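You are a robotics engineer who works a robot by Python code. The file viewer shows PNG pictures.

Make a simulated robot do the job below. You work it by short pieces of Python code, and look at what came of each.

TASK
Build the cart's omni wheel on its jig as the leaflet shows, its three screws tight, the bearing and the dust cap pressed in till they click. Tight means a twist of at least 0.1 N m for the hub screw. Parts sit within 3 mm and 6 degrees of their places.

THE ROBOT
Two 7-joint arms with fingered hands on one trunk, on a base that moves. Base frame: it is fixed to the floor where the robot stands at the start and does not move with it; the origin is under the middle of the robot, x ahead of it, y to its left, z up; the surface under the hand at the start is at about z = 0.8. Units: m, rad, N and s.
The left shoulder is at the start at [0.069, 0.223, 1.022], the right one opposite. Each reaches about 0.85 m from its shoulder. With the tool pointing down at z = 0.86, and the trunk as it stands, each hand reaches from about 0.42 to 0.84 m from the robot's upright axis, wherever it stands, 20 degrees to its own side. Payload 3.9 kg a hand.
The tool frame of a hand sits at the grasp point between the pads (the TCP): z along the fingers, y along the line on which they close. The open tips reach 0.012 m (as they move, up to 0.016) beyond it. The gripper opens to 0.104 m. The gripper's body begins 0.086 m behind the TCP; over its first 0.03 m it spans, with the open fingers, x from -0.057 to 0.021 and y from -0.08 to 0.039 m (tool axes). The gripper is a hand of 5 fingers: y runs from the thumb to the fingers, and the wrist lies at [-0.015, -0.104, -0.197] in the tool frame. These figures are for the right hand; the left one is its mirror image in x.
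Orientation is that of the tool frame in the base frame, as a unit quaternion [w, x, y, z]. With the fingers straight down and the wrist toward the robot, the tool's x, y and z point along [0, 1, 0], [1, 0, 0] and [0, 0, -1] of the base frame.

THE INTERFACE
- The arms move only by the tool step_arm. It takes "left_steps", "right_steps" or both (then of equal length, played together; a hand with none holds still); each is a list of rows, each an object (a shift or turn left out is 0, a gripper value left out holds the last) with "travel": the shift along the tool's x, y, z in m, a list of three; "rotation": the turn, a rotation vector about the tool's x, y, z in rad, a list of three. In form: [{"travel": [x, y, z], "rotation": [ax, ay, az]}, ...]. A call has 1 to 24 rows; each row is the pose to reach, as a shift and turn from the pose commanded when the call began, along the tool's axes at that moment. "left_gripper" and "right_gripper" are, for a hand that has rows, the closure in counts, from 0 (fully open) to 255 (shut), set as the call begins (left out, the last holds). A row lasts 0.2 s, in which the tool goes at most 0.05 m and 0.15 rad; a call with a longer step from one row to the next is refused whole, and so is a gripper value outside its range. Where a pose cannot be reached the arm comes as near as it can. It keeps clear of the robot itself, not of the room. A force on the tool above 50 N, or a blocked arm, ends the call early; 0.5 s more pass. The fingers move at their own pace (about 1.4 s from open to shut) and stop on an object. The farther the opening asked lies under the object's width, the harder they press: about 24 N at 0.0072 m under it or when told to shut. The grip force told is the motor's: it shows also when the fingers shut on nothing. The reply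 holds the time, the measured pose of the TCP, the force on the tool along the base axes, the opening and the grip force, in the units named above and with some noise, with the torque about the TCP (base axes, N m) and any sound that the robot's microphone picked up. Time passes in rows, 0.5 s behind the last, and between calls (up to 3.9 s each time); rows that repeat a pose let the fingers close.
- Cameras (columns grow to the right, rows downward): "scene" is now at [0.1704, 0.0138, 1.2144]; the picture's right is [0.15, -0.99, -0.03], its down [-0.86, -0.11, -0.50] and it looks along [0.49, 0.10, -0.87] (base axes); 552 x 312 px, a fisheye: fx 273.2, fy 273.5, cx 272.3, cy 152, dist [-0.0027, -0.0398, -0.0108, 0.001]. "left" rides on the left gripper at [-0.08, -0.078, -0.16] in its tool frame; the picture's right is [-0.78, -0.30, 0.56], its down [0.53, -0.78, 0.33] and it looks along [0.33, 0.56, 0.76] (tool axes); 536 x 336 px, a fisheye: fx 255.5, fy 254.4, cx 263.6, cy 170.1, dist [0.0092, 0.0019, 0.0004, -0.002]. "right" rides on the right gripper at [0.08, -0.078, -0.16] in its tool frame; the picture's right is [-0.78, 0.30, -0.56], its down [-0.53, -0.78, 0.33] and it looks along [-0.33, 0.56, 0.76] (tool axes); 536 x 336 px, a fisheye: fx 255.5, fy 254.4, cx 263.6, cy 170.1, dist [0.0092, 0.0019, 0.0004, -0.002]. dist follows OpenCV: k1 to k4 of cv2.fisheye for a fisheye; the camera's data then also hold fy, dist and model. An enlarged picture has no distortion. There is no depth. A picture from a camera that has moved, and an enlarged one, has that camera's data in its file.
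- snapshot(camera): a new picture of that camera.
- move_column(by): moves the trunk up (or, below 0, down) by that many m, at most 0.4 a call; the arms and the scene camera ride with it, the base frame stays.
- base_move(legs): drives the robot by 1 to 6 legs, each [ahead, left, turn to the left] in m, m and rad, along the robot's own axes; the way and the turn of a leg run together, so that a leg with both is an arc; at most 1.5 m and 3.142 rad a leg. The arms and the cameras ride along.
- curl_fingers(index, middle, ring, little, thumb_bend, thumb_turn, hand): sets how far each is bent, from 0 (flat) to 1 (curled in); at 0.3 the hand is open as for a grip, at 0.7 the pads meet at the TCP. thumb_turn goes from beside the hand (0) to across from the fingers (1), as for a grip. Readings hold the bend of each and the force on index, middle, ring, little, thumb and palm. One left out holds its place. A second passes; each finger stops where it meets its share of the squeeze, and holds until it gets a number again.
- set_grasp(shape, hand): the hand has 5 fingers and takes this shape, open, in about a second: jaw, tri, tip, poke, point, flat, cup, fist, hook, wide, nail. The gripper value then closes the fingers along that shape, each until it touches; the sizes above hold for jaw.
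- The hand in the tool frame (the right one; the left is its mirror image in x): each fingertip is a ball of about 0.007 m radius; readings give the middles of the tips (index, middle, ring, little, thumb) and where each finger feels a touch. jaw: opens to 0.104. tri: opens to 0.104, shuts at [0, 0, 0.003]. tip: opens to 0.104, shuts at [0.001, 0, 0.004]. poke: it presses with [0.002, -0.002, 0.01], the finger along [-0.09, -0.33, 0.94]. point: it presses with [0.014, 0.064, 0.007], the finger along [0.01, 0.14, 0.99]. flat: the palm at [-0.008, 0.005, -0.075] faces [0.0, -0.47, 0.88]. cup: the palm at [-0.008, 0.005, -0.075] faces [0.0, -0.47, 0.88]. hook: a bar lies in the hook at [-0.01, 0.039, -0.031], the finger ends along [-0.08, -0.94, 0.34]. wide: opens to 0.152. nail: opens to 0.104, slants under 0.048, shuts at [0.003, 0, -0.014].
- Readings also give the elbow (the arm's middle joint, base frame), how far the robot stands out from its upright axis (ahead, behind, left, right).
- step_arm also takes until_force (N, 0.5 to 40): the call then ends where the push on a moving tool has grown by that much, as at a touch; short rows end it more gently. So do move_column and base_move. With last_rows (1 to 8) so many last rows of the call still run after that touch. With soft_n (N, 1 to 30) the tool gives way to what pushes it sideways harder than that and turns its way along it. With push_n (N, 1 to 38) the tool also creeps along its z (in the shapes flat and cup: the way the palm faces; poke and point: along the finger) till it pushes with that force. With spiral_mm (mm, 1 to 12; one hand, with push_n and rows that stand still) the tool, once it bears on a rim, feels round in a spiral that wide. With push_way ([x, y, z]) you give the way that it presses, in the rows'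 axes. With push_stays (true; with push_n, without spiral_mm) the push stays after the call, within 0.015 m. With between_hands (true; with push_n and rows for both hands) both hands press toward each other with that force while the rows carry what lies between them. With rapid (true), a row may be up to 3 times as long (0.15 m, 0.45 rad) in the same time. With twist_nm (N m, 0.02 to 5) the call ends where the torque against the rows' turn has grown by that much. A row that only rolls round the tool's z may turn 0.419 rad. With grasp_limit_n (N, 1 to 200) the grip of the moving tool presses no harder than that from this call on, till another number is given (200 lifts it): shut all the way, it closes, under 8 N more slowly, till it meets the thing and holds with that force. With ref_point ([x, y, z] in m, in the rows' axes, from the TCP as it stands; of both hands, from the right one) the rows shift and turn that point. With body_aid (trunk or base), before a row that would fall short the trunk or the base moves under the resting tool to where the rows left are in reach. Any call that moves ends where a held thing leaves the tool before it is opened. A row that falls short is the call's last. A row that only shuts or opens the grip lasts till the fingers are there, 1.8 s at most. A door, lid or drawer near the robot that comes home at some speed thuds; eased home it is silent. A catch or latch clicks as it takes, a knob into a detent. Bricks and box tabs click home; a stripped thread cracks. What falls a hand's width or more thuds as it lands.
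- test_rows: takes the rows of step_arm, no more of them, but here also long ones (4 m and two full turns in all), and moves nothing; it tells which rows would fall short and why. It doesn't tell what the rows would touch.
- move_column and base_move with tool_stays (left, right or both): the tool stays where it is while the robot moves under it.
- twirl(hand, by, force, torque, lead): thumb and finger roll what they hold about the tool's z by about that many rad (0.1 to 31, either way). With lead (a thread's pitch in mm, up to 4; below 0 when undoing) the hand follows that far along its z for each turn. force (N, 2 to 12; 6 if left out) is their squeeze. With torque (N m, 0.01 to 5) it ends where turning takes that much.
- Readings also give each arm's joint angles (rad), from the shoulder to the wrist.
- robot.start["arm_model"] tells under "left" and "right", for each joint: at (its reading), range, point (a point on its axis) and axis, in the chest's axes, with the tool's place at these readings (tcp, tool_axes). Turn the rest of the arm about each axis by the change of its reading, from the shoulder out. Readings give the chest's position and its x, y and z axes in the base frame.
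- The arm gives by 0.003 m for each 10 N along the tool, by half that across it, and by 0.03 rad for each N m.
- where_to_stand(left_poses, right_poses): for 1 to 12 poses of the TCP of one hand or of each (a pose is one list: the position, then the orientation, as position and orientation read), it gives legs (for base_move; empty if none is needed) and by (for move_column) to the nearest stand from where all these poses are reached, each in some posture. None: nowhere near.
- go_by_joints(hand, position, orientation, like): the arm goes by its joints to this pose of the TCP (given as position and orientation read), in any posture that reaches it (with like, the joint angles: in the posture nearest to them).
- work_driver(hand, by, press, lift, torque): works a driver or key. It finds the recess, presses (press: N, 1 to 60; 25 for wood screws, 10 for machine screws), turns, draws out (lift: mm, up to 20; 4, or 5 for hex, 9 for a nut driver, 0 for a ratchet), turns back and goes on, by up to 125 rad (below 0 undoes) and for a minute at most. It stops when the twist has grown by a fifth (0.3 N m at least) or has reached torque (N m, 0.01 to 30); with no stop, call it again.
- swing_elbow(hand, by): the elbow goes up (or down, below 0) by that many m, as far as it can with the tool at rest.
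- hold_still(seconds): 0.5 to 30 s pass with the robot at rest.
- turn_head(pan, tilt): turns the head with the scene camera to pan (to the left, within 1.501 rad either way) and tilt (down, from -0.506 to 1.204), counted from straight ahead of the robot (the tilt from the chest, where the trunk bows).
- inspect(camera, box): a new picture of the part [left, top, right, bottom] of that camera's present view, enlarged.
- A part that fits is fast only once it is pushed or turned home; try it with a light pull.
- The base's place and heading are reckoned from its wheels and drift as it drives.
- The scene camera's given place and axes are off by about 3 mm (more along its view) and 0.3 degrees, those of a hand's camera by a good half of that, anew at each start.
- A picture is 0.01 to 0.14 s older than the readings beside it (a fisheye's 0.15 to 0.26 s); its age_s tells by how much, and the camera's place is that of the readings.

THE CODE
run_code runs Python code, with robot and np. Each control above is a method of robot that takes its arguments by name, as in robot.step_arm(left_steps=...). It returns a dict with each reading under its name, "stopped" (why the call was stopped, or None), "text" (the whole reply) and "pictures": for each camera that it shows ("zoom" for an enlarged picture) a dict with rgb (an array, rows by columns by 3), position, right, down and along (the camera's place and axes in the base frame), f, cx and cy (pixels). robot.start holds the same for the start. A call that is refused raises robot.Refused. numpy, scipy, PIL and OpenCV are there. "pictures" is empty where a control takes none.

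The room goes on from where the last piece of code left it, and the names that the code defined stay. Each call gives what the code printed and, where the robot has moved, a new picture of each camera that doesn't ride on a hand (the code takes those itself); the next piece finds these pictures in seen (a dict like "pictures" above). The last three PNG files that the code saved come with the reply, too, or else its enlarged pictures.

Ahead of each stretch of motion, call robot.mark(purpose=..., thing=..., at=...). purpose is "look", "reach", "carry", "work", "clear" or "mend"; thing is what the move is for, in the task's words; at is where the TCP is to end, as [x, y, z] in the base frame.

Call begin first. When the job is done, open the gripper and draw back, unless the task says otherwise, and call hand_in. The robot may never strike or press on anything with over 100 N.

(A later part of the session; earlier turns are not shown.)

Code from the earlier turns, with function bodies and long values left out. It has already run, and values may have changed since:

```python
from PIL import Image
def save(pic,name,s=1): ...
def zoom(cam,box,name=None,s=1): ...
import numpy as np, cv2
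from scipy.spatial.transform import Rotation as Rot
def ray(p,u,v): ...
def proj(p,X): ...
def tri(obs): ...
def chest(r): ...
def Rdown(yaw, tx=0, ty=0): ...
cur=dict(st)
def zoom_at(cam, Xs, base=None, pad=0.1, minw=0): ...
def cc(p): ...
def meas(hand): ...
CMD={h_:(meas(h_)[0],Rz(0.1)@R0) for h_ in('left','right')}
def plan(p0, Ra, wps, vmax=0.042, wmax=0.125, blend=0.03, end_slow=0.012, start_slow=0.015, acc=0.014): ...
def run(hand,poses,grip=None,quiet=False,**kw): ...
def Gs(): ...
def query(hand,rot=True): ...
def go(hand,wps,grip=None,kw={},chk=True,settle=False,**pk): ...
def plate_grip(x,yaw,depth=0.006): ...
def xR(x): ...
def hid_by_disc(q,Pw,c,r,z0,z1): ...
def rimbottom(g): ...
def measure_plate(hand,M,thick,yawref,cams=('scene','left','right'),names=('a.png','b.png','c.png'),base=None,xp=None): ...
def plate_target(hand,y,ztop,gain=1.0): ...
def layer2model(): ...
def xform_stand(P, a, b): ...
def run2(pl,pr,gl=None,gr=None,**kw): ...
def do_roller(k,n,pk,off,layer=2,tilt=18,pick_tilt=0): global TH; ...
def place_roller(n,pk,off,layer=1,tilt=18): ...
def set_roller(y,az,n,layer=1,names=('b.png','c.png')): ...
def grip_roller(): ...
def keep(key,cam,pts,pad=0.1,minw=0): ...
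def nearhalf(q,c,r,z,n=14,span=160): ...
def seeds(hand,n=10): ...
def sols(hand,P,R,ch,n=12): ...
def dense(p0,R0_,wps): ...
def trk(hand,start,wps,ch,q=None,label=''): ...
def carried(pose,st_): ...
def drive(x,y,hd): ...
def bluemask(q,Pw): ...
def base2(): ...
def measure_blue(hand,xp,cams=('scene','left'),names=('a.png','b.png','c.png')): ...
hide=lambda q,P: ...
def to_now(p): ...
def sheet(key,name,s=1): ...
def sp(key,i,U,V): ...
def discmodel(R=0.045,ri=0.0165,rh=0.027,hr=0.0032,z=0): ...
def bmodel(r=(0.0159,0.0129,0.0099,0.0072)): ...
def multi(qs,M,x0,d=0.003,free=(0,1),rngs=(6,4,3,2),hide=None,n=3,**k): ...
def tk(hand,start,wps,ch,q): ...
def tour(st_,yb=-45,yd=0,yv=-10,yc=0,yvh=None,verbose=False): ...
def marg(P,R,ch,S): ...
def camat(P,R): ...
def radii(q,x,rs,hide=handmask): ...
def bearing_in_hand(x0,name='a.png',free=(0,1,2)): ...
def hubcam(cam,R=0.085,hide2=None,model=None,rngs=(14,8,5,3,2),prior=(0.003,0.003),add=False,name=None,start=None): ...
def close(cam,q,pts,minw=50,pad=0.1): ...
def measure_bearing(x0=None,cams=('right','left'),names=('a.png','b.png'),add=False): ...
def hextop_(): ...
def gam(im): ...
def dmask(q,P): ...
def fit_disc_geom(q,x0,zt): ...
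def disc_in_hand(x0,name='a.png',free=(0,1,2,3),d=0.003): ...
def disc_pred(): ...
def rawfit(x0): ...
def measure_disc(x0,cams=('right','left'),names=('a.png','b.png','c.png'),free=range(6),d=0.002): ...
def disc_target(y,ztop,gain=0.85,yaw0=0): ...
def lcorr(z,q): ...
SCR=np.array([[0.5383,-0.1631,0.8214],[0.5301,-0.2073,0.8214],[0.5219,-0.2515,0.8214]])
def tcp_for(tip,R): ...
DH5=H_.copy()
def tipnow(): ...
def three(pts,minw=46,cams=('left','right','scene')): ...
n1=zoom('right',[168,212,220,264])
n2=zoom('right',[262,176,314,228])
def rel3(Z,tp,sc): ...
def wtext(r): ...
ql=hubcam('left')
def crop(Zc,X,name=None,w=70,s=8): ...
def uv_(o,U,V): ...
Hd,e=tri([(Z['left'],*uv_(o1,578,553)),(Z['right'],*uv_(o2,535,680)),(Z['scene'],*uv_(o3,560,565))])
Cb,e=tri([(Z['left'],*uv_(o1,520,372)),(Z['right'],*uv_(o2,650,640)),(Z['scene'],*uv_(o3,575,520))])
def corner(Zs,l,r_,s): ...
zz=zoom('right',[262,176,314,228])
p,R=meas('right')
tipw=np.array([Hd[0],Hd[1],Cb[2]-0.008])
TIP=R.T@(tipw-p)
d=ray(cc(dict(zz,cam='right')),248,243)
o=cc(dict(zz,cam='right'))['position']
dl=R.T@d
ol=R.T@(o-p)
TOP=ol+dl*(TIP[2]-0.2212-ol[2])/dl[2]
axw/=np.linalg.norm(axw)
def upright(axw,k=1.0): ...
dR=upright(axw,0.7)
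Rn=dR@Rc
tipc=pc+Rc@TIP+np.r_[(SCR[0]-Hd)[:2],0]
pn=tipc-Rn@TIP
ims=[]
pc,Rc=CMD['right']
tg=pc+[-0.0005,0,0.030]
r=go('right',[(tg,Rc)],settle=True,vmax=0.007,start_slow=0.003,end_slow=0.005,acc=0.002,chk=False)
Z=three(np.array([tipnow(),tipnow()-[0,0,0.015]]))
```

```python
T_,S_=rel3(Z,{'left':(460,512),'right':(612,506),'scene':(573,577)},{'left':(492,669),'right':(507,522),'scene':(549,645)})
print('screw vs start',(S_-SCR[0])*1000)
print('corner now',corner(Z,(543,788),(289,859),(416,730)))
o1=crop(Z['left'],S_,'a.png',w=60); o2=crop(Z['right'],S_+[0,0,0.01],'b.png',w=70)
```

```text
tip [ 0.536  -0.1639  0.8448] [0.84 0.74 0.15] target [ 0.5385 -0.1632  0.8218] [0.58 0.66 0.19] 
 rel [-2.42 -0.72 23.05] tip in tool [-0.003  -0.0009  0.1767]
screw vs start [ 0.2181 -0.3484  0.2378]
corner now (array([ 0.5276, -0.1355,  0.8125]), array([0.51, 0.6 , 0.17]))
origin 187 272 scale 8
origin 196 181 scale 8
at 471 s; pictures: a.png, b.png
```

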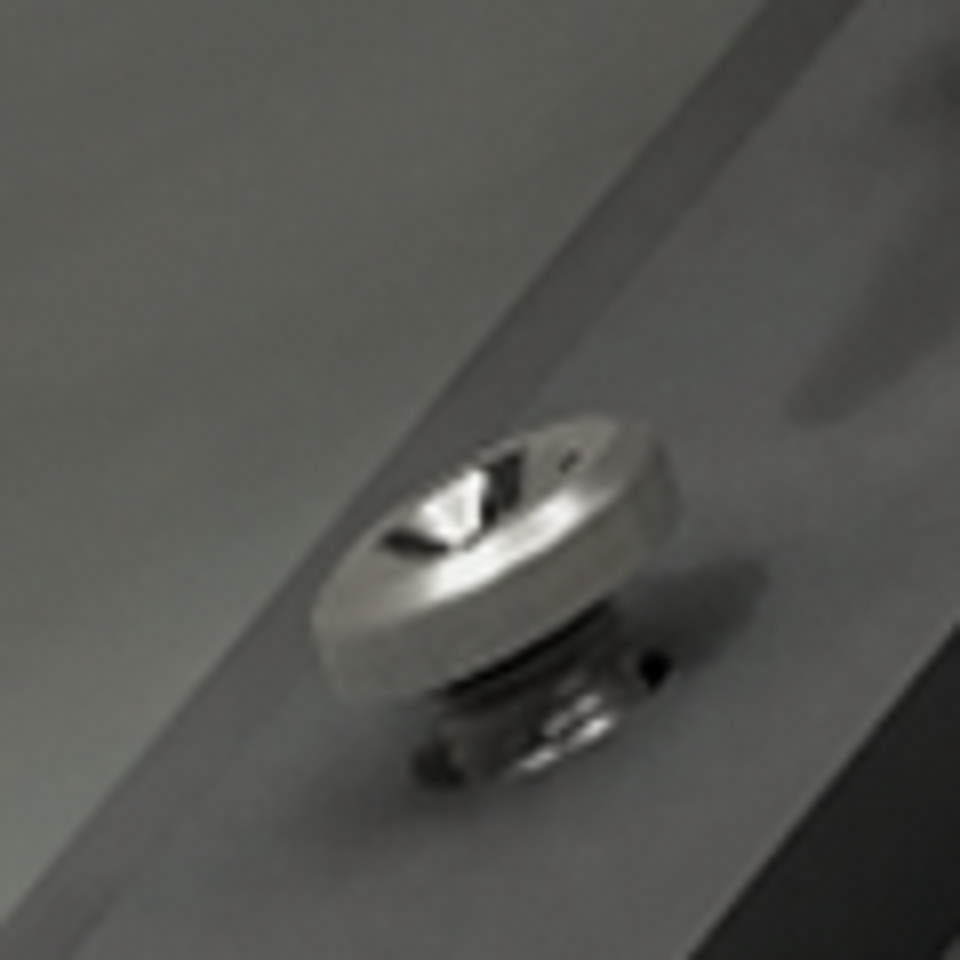

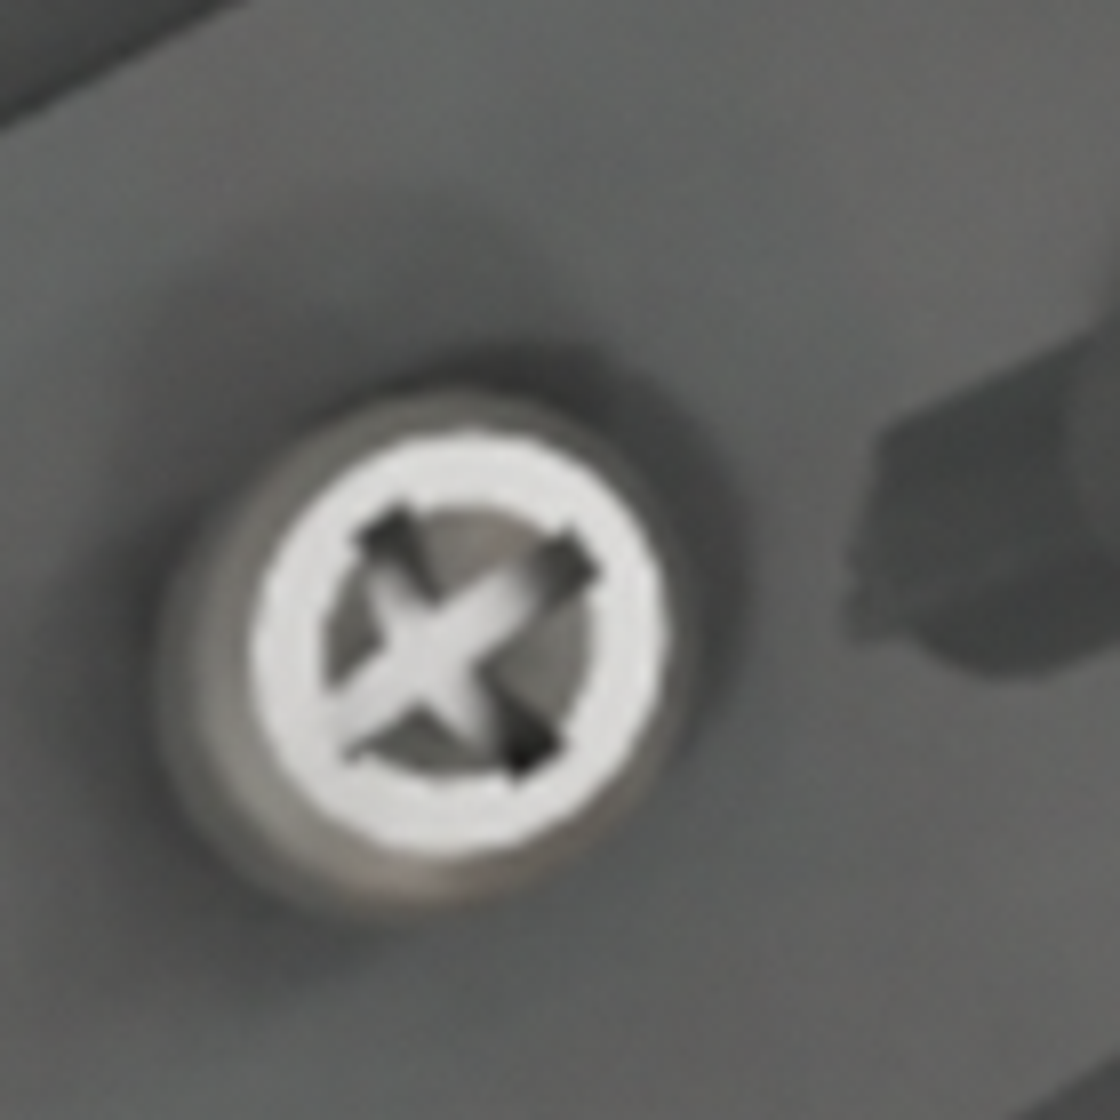

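```python
pc,Rc=CMD['right']; p,R=meas('right'); TIP=R.T@(T_-p)
tg=pc+[0.0014,0.0007,-0.021]
robot.mark(purpose='mend',thing='first screw',at=list(np.round(tg,3)))
r=go('right',[(tg,Rc)],settle=True,vmax=0.008,start_slow=0.005,end_slow=0.003,acc=0.003,chk=False)
def look3(X,w=60,s=4,cams=('left','right','scene'),name='a.png',dz=0.0):
    global Z,OO
    Z={}; OO={}; ims=[]
    for i_,c_ in enumerate(cams):
        z=zoom_at(c_,np.array([X]),minw=46); q=lcorr(z,ql) if c_=='left' else cc(z); Z[c_]=q
        ww=w if c_!='scene' else int(w*2/3); ss=s*w/ww
        u,v=proj(q,X+np.array([0,0,dz]))[0]; u0,v0=int(u-ww),int(v-ww)
        im=np.array(Image.fromarray(q['rgb']).crop((u0,v0,u0+2*ww,v0+2*ww)).resize((2*w*s,2*w*s),Image.BICUBIC))
        ims.append(im); OO[c_]=(u0,v0,ss,i_*2*w*s)
    im=np.hstack(ims).astype(float); im=(255*(im/255)**0.8).astype(np.uint8); save(im,name)
def P3(**k):
    X,e=tri([(Z[c_],*uv_(OO[c_],U-OO[c_][3],V)) for c_,(U,V) in k.items()]); print(np.round(X,4),np.round(e,2)); return X
def back3(X): print({c_:np.round([(proj(Z[c_],X)[0][0]-OO[c_][0]+0.5)*OO[c_][2]-0.5+OO[c_][3],(proj(Z[c_],X)[0][1]-OO[c_][1]+0.5)*OO[c_][2]-0.5]).tolist() for c_ in Z})
look3(SCR[0]); back3(SCR[0]); back3(tipnow()); print((tipnow()-SCR[0])*1000)
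```

```text
right t 472.6 pos [ 0.5368 -0.1656  1.0021] err [ 0.4 -0.6 -0.1] [-1.  0. -1.] F [-0.7, 0.2, -3.2] w 0.0326 ff [11.2, 12.3, 0.0, 0.0, 23.5, 0.1] 
{'left': [244.0, 243.0], 'right': [725.0, 243.0], 'scene': [1208.0, 244.0]}
{'left': [249.0, 179.0], 'right': [792.0, 229.0], 'scene': [1238.0, 216.0]}
[-0.9982 -1.2687  3.7858]
at 473 s; pictures: scene, a.png
```

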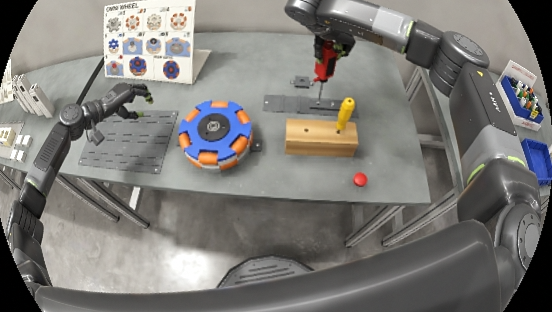

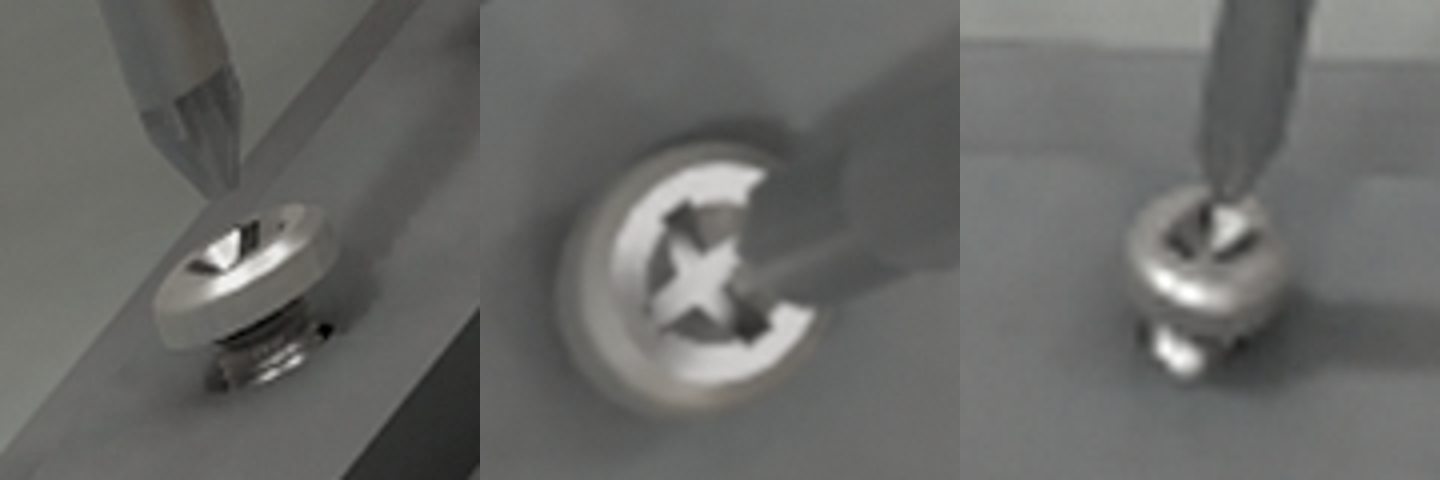

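```python
T_=P3(left=(226,194),scene=(1232,203)); S_=P3(left=(236,246),scene=(1212,231)); print((T_-S_)*1000); back3(T_); back3(S_)
n3=zoom('right',[168,212,220,264]); zz3=zoom('right',[262,176,314,228])
save(np.vstack([np.hstack([n1['rgb'],n3['rgb']]),np.hstack([n2['rgb'],zz3['rgb']])]),'b.png')
```

```text
[ 0.5387 -0.164   0.8251] [0.05 0.05]
[ 0.5391 -0.1633  0.8215] [0.2 0.2]
[-0.3762 -0.7131  3.5127]
{'left': [227.0, 194.0], 'right': [767.0, 204.0], 'scene': [1232.0, 202.0]}
{'left': [233.0, 246.0], 'right': [722.0, 219.0], 'scene': [1212.0, 234.0]}
at 473 s; pictures: b.png
```

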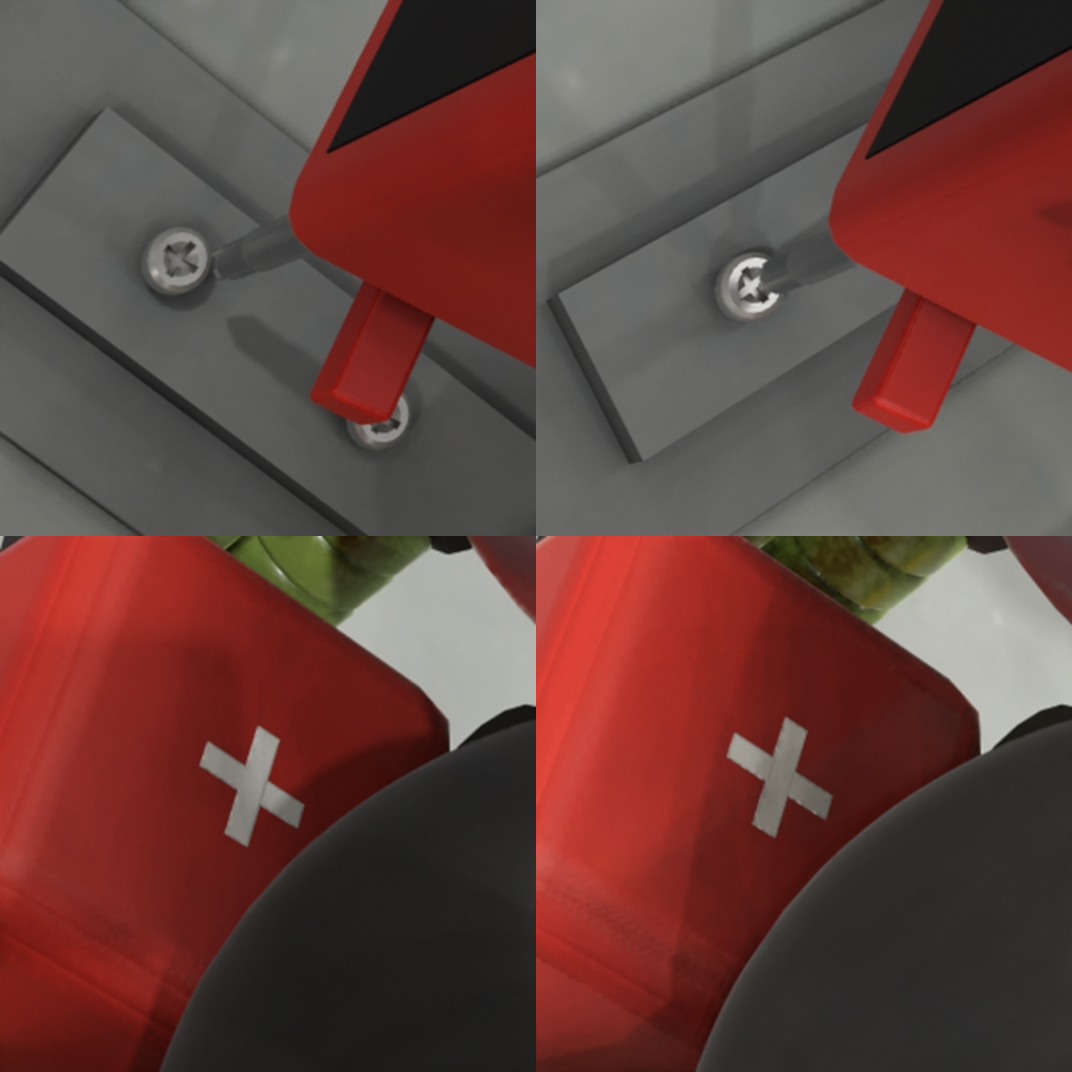

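```python
pc,Rc=CMD['right']; p,R=meas('right'); TIP=R.T@(T_-p)
tg=pc+[0.0004,0.0008,-0.003]
robot.mark(purpose='mend',thing='first screw',at=list(np.round(tg-[0,0,0.004],3)))
r=run('right',[(tg,Rc)]); 
r=run('right',[CMD['right']]*6,push_n=5); print(cur['right_mean force'])
CMD['right']=query('right'); pc2,Rc2=CMD['right']; print('cmd',pc2,(pc2-tg)*1000)
look3(SCR[0],name='a.png')
r=run('right',[(pc2+[0,0,z_],Rc2) for z_ in (0.002,0.004,0.006,0.006,0.006)]); print(cur['right_mean force'])
look3(SCR[0],name='b.png'); back3(SCR[0])
```

```text
right t 473.1 pos [ 0.5373 -0.1644  0.9993] err [ 0.5 -0.2  0.1] [-1.  0. -1.] F [-0.5, 0.3, -2.9] w 0.0326 ff [11.1, 12.3, 0.0, 0.0, 23.4, 0.1] 
right t 474.5 pos [ 0.5391 -0.1643  0.9951] err [0. 0. 0.] [-4. -2. -1.] F [0.2, 0.0, 2.1] w 0.0326 ff [11.2, 12.7, 0.1, 0.0, 23.8, 0.0] 
[0.17, 0.32, -0.07]
cmd [ 0.5374 -0.1648  0.9929] [ 0.5467 -0.6203 -6.2581]
right t 480.9 pos [ 0.538  -0.1659  0.9991] err [ 0.6 -1.1  0.2] [-3. -0.  1.] F [-0.1, -0.3, -3.2] w 0.0326 ff [11.1, 12.2, 0.0, 0.0, 23.3, 0.1] 
[-0.02, -0.25, -2.89]
{'left': [245.0, 243.0], 'right': [723.0, 243.0], 'scene': [1208.0, 244.0]}
at 481 s; pictures: scene, a.png, b.png
```

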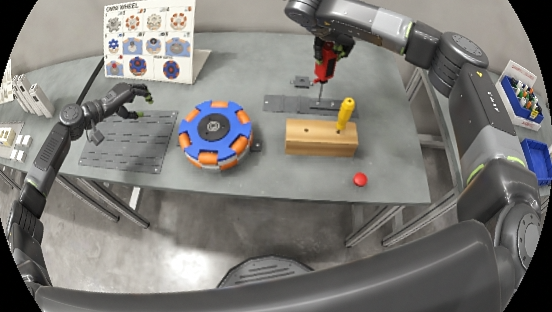

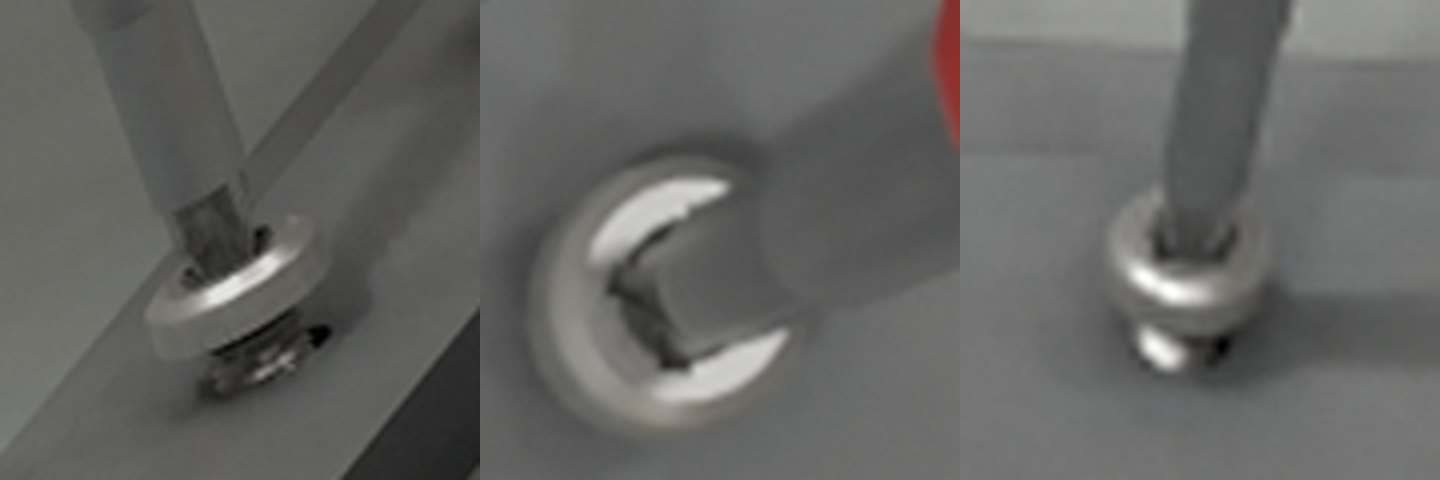

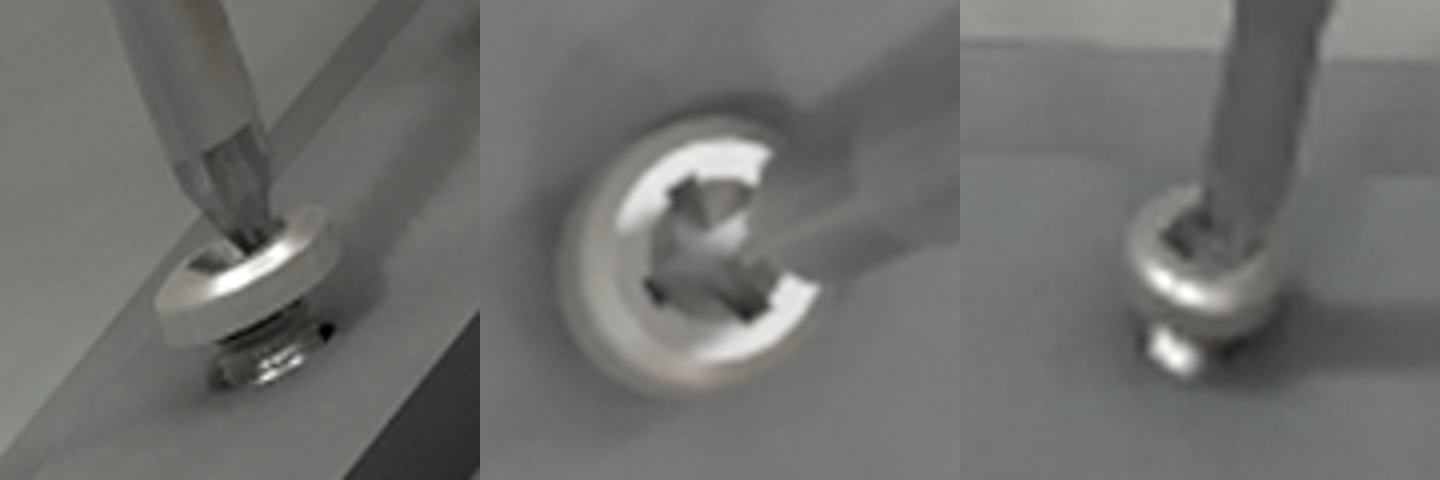

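```python
T_=P3(left=(254,247),scene=(1238,252)); S_=P3(left=(238,248),scene=(1212,233)); print((T_-S_)*1000)
Cb=P3(left=(219,146),scene=(1247,190)); print((Cb-S_)*1000)
off=((T_-S_)[:2]+(Cb-S_)[:2])/2
pc,Rc=CMD['right']
tg=pc+np.r_[-off*0.8,-0.0036]; print(tg-pc)
robot.mark(purpose='mend',thing='first screw',at=list(np.round(tg,3)))
r=run('right',[(pc+np.r_[-off*0.8,-0.001],Rc),(tg,Rc),(tg,Rc),(tg,Rc)]); print(cur['right_mean force'])
look3(SCR[0],name='a.png')
```

```text
[ 0.5386 -0.1652  0.8201] [0.06 0.06]
[ 0.5391 -0.1634  0.8214] [0.19 0.19]
[-0.4473 -1.8495 -1.262 ]
[ 0.5379 -0.1644  0.8282] [0.66 0.66]
[-1.1847 -0.9939  6.775 ]
[ 0.0007  0.0011 -0.0036]
right t 482.0 pos [ 0.5372 -0.1627  0.9955] err [-0.8  1.   0.2] [-3. -0. -1.] F [0.0, -0.7, -1.7] w 0.0316 ff [10.9, 12.5, 0.0, 0.1, 23.3, 0.0] 
[-0.09, 0.05, -2.69]
at 482 s; pictures: scene, a.png
```

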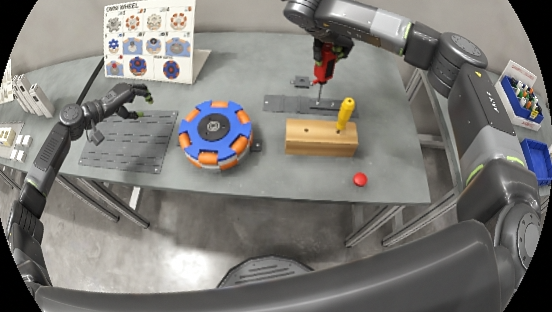

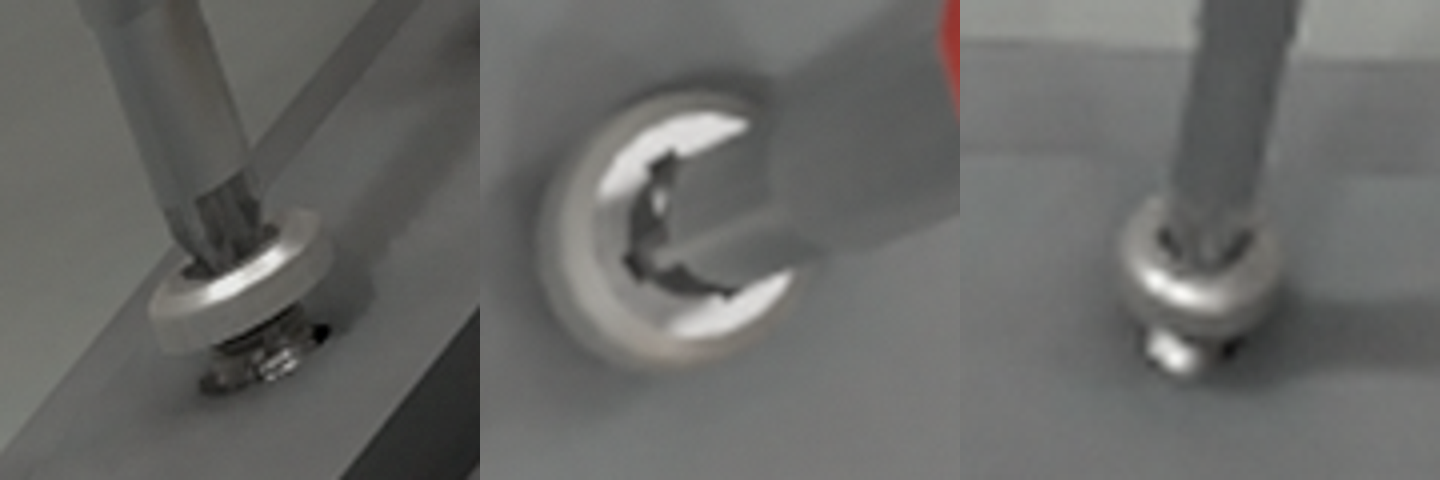

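```python
pc,Rc=CMD['right']
robot.mark(purpose='mend',thing='first screw',at=list(np.round(pc+[0,0,0.003],3)))
r=run('right',[(pc+[0,0,z_],Rc) for z_ in (0.001,0.002,0.003,0.003,0.003)]); print(cur['right_mean force'])
look3(SCR[0],name='a.png')
```

```text
right t 483.3 pos [ 0.5368 -0.1631  0.9989] err [-1.2  0.6  0.6] [-3.  2. -1.] F [0.5, 1.0, -3.1] w 0.0315 ff [11.0, 12.6, 0.1, 0.0, 23.7, 0.0] 
[0.36, 0.12, -3.13]
at 483 s; pictures: scene, a.png
```

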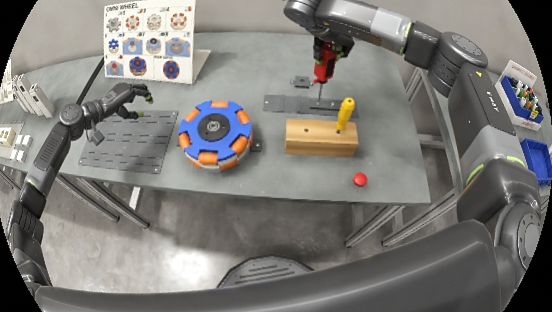

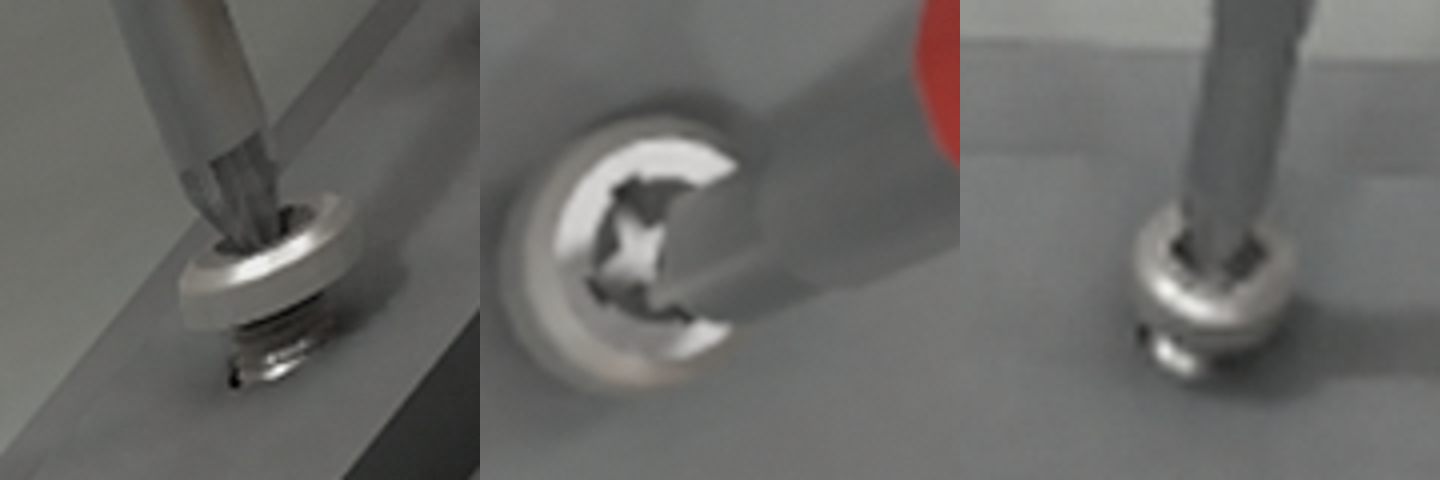

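```python
S_=P3(left=(262,230),scene=(1216,250)); S0=np.array([0.5391,-0.1633,0.8215]); print((S_-S0)*1000)
pc,Rc=CMD['right']; d=np.r_[(S0-S_)[:2]*0.8,0]
robot.mark(purpose='mend',thing='first screw',at=list(np.round(pc+d,3)))
r=run('right',[(pc+d*k,Rc) for k in (0.5,1,1,1)]); print(cur['right_mean force'])
look3(SCR[0],name='a.png')
```

```text
[ 0.5372 -0.1631  0.822 ] [0.18 0.18]
[-1.9006  0.1589  0.4561]
right t 484.2 pos [ 0.5393 -0.1631  1.0003] err [-0.2  0.7  2. ] [-3.  2. -1.] F [-0.1, 0.3, -3.0] w 0.0315 ff [11.7, 11.7, 0.0, 0.0, 23.5, 0.1] 
[-0.09, 0.03, -3.42]
at 484 s; pictures: scene, a.png
```

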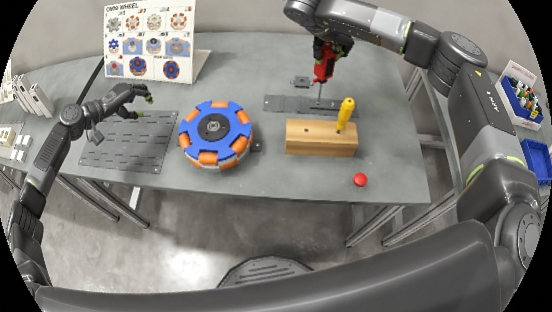

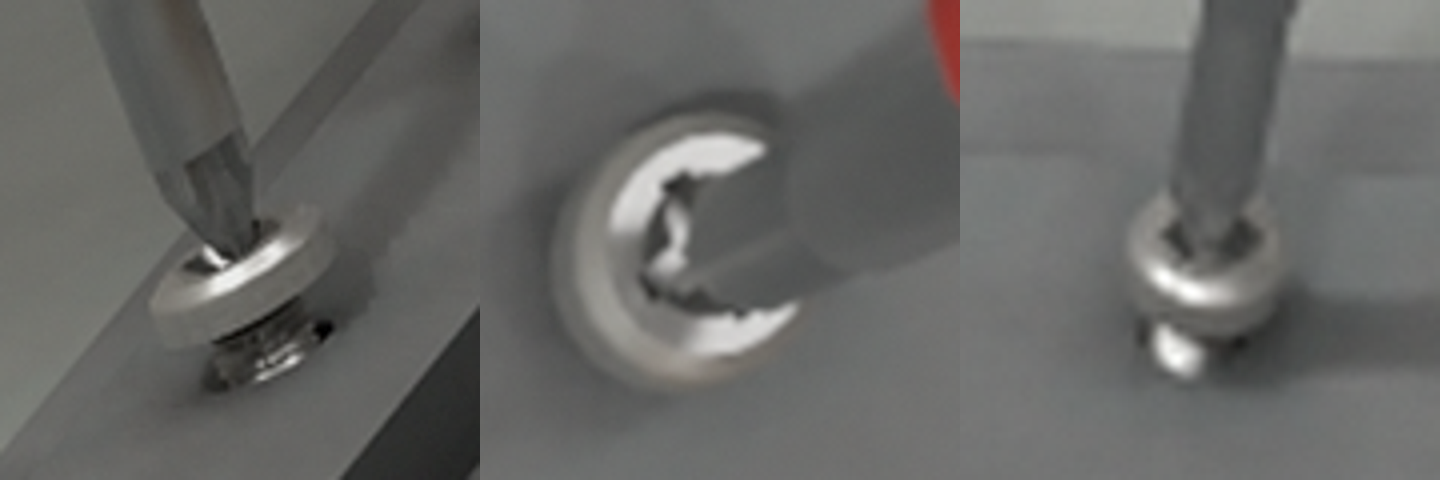

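```python
pc,Rc=CMD['right']; d=np.array([-0.0015,0,-0.0038])
robot.mark(purpose='mend',thing='first screw',at=list(np.round(pc+d,3)))
r=run('right',[(pc+d*k,Rc) for k in (0.5,1,1,1)]); print(cur['right_mean force'])
look3(SCR[0],name='a.png')
```

```text
right t 485.1 pos [ 0.5384 -0.1641  0.9965] err [ 0.4 -0.3  2. ] [-5. -1.  1.] F [-0.5, 1.4, -0.4] w 0.0315 ff [12.0, 12.0, 0.0, 0.0, 23.9, 0.0] 
[-0.01, -0.43, -1.22]
at 485 s; pictures: scene, a.png
```

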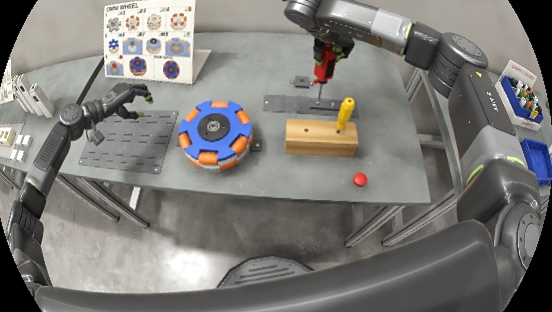

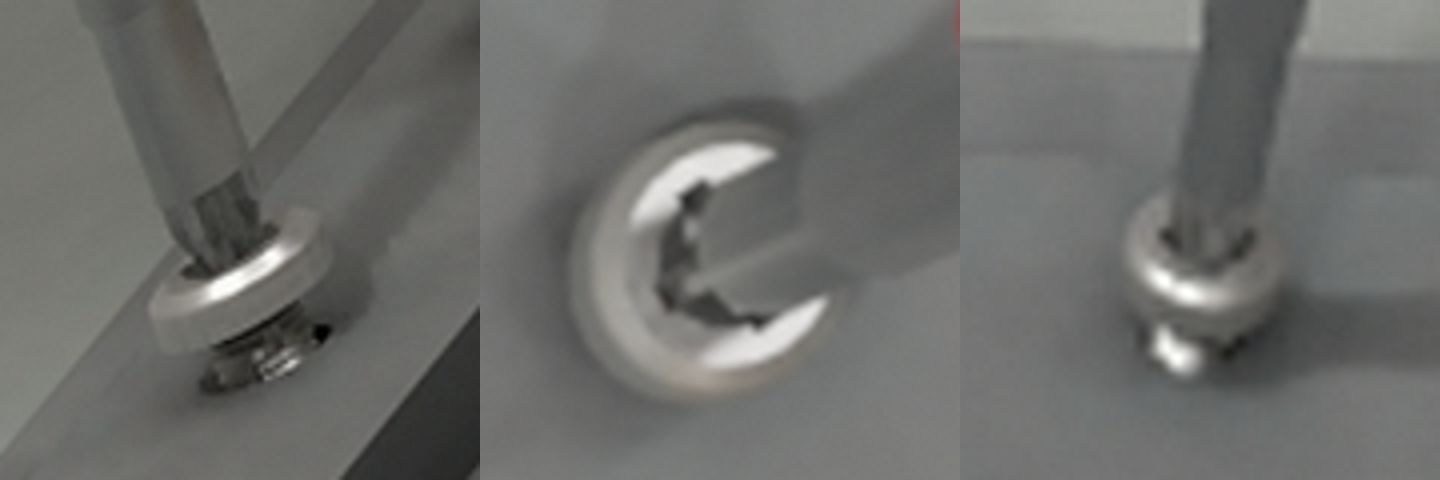

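```python
pc,Rc=CMD['right']; d=np.array([0.0011,0,0.0028])
robot.mark(purpose='mend',thing='first screw',at=list(np.round(pc+d,3)))
r=run('right',[(pc+d*k,Rc) for k in (0.33,0.66,1,1,1)]); print(cur['right_mean force'])
look3(SCR[0],name='a.png')
```

```text
right t 486.2 pos [ 0.5388 -0.1633  0.9969] err [-0.3  0.5 -0.4] [-2.  4.  1.] F [0.4, -0.5, -2.8] w 0.0315 ff [11.8, 11.8, 0.0, 0.1, 23.6, 0.0] 
[-0.1, -0.63, -3.09]
at 486 s; pictures: scene, a.png
```

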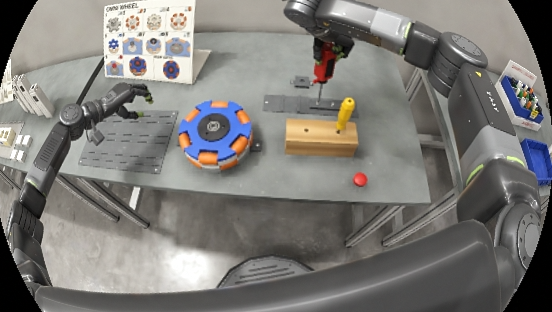

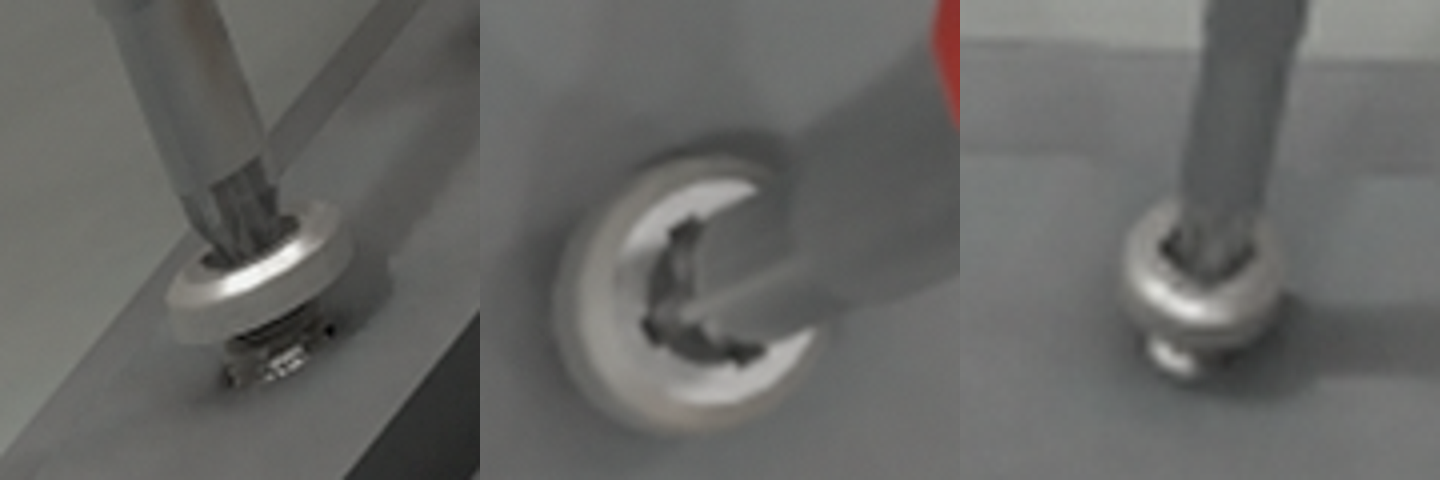

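```python
pc,Rc=CMD['right']; d=np.array([0.0006,0,0.002])
robot.mark(purpose='mend',thing='first screw',at=list(np.round(pc+d,3)))
r=run('right',[(pc+d*k,Rc) for k in (0.33,0.66,1,1,1)]); print(cur['right_mean force'])
look3(SCR[0],name='a.png')
```

```text
right t 487.3 pos [ 0.5387 -0.1628  0.9997] err [-1.   1.   0.4] [-2.  4.  1.] F [0.7, 0.6, -4.2] w 0.0315 ff [11.7, 11.8, 0.1, 0.1, 23.6, 0.0] 
[0.04, 0.24, -3.31]
at 487 s; pictures: scene, a.png
```

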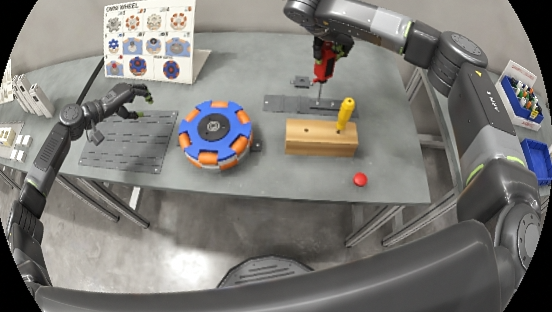

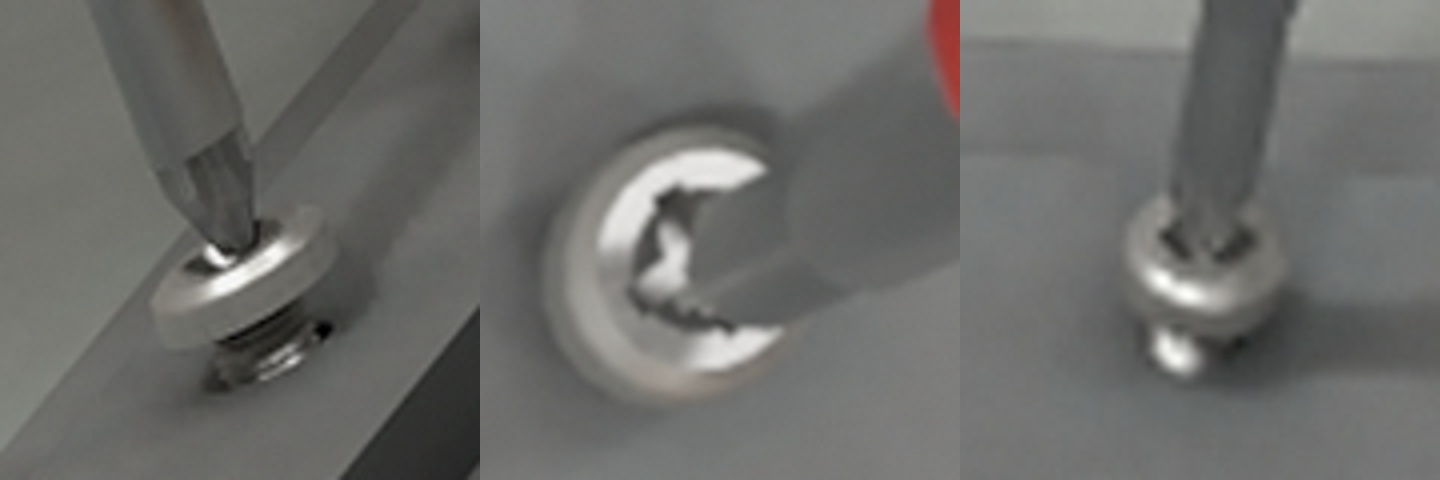

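```python
Cb=P3(left=(200,150),scene=(1218,185)); p,R=meas('right')
tipw=np.array([0.5388,-0.1630,0.8207]); TIP=R.T@(tipw-p); print('tip',TIP,Cb)
def find_cross():
    z=zoom('right',[255,168,321,234]); z['cam']='right'; im=z['rgb'].astype(float)
    m=(im[...,1]>0.7*im[...,0])&(im[...,0]>70)&(im[...,2]>0.6*im[...,0])&(im[...,1]<1.1*im[...,0])
    from scipy import ndimage as ndi
    lab,n=ndi.label(m); best=None
    for k in range(1,n+1):
        a=(lab==k); 
        if a.sum()<800 or a.sum()>6000: continue
        v,u=np.nonzero(a); dd=np.hypot(u.mean()-268,v.mean()-268)
        if best is None or dd<best[0]: best=(dd,u.mean(),v.mean(),a.sum())
    return z,best
def get_top(ztop):
    z,b=find_cross(); q=cc(z); q0=z
    # hand pose that belongs to this picture
    p,R=meas('right'); d=R.T@ray(q,b[1],b[2]); o=R.T@(q['position']-p)
    return o+d*(ztop-o[2])/d[2],b
TOP,b=get_top(TIP[2]-0.221); print('top',TOP,b)
def Rvert(yaw,k=1.0):
    R_=Rdown(yaw); a=R_@(TIP-TOP); return upright(a/np.linalg.norm(a),k)@R_
Rb=Rvert(-8.3); print(Rb[:,2])
pc,Rc=CMD['right']
w1=pc+[0,0,0.075]; w2=tcp_for(DH5+[0,0,0.028],Rb); w3=tcp_for(DH5+[0,0,0.008],Rb)
from scipy.spatial.transform import Slerp
Rm=Slerp([0,1],Rot.from_matrix([Rc,Rb]))(0.25).as_matrix()
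wps=[(pc+[0,0,0.012],Rc,0.006),(w1,Rm,0.035),(w2,Rb,0.015),(w3,Rb)]
trk('right',CMD['right'],wps,chest(cur))
ps=plan(*CMD['right'],wps); print(np.round([p_+R_@TIP for p_,R_ in ps],3))
```

```text
[ 0.538  -0.1623  0.829 ] [0.86 0.86]
tip [-0.0034  0.0006  0.179 ] [ 0.538  -0.1623  0.829 ]
top [ 0.007 -0.002 -0.042] (np.float64(43.56622667416992), np.float64(232.73030421216848), np.float64(242.4253120124805), np.int64(5128))
[-0.0049  0.048  -0.9988]
   right  maxerr 0.0000 minmarg 0.23 minclear 0.098 end [ 1.5   0.9  -1.51  2.16 -2.23  1.51 -1.63] [ 0.21 -0.4   1.25]
[[ 0.541 -0.164  0.834]
 [ 0.541 -0.163  0.856]
 [ 0.539 -0.161  0.884]
 [ 0.524 -0.154  0.896]
 [ 0.502 -0.143  0.896]
 [ 0.48  -0.132  0.897]
 [ 0.457 -0.121  0.897]
 [ 0.435 -0.109  0.898]
 [ 0.413 -0.099  0.898]
 [ 0.404 -0.094  0.89 ]
 [ 0.404 -0.094  0.878]]
at 487 s; pictures: 1421_zoom.png
```

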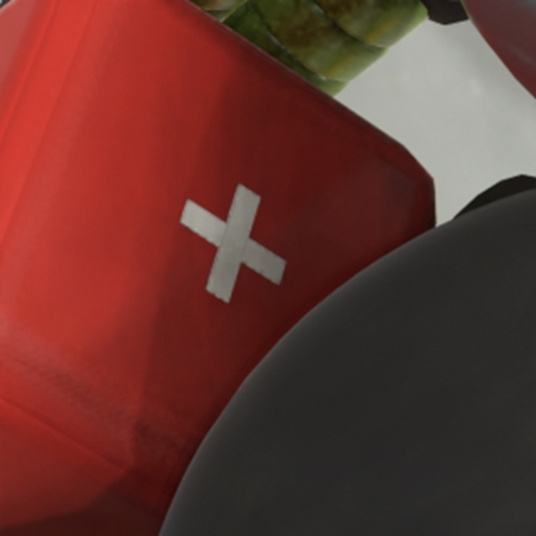

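```python
robot.mark(purpose='mend',thing='screwdriver',at=list(np.round(w3,3)))
r=go('right',wps,settle=True,vmax=0.035,start_slow=0.006,end_slow=0.006,acc=0.01)
print((tipnow()-DH5)*1000)
Z={}
z=zoom('left',[435,0,483,48]); z['cam']='left'; Z['left']=lcorr(z,ql); save(z,'l.png',2)
z=zoom_at('scene',DH5[None],minw=46); Z['scene']=cc(z); save(z,'s.png',2)
z=zoom('right',[168,212,220,264]); z['cam']='right'; Z['right']=cc(z); save(z,'r.png',2)
for c_ in Z: print(c_,np.round((proj(Z[c_],[tipnow(),DH5])+0.5)*2-0.5).tolist())
```

```text
right t 490.4 pos [ 0.4047 -0.0983  1.059 ] err [0.3 1.1 1.7] [-3. -2. -5.] F [-0.1, -0.3, -3.4] w 0.0314 ff [11.4, 10.9, 0.1, 0.1, 22.1, 0.0] 
[0.7614 0.679  9.6439]
left [[540.0, 396.0], [557.0, 456.0]]
scene [[568.0, 560.0], [567.0, 595.0]]
right [[496.0, 541.0], [469.0, 567.0]]
at 490 s; pictures: scene, l.png, s.png, r.png
```

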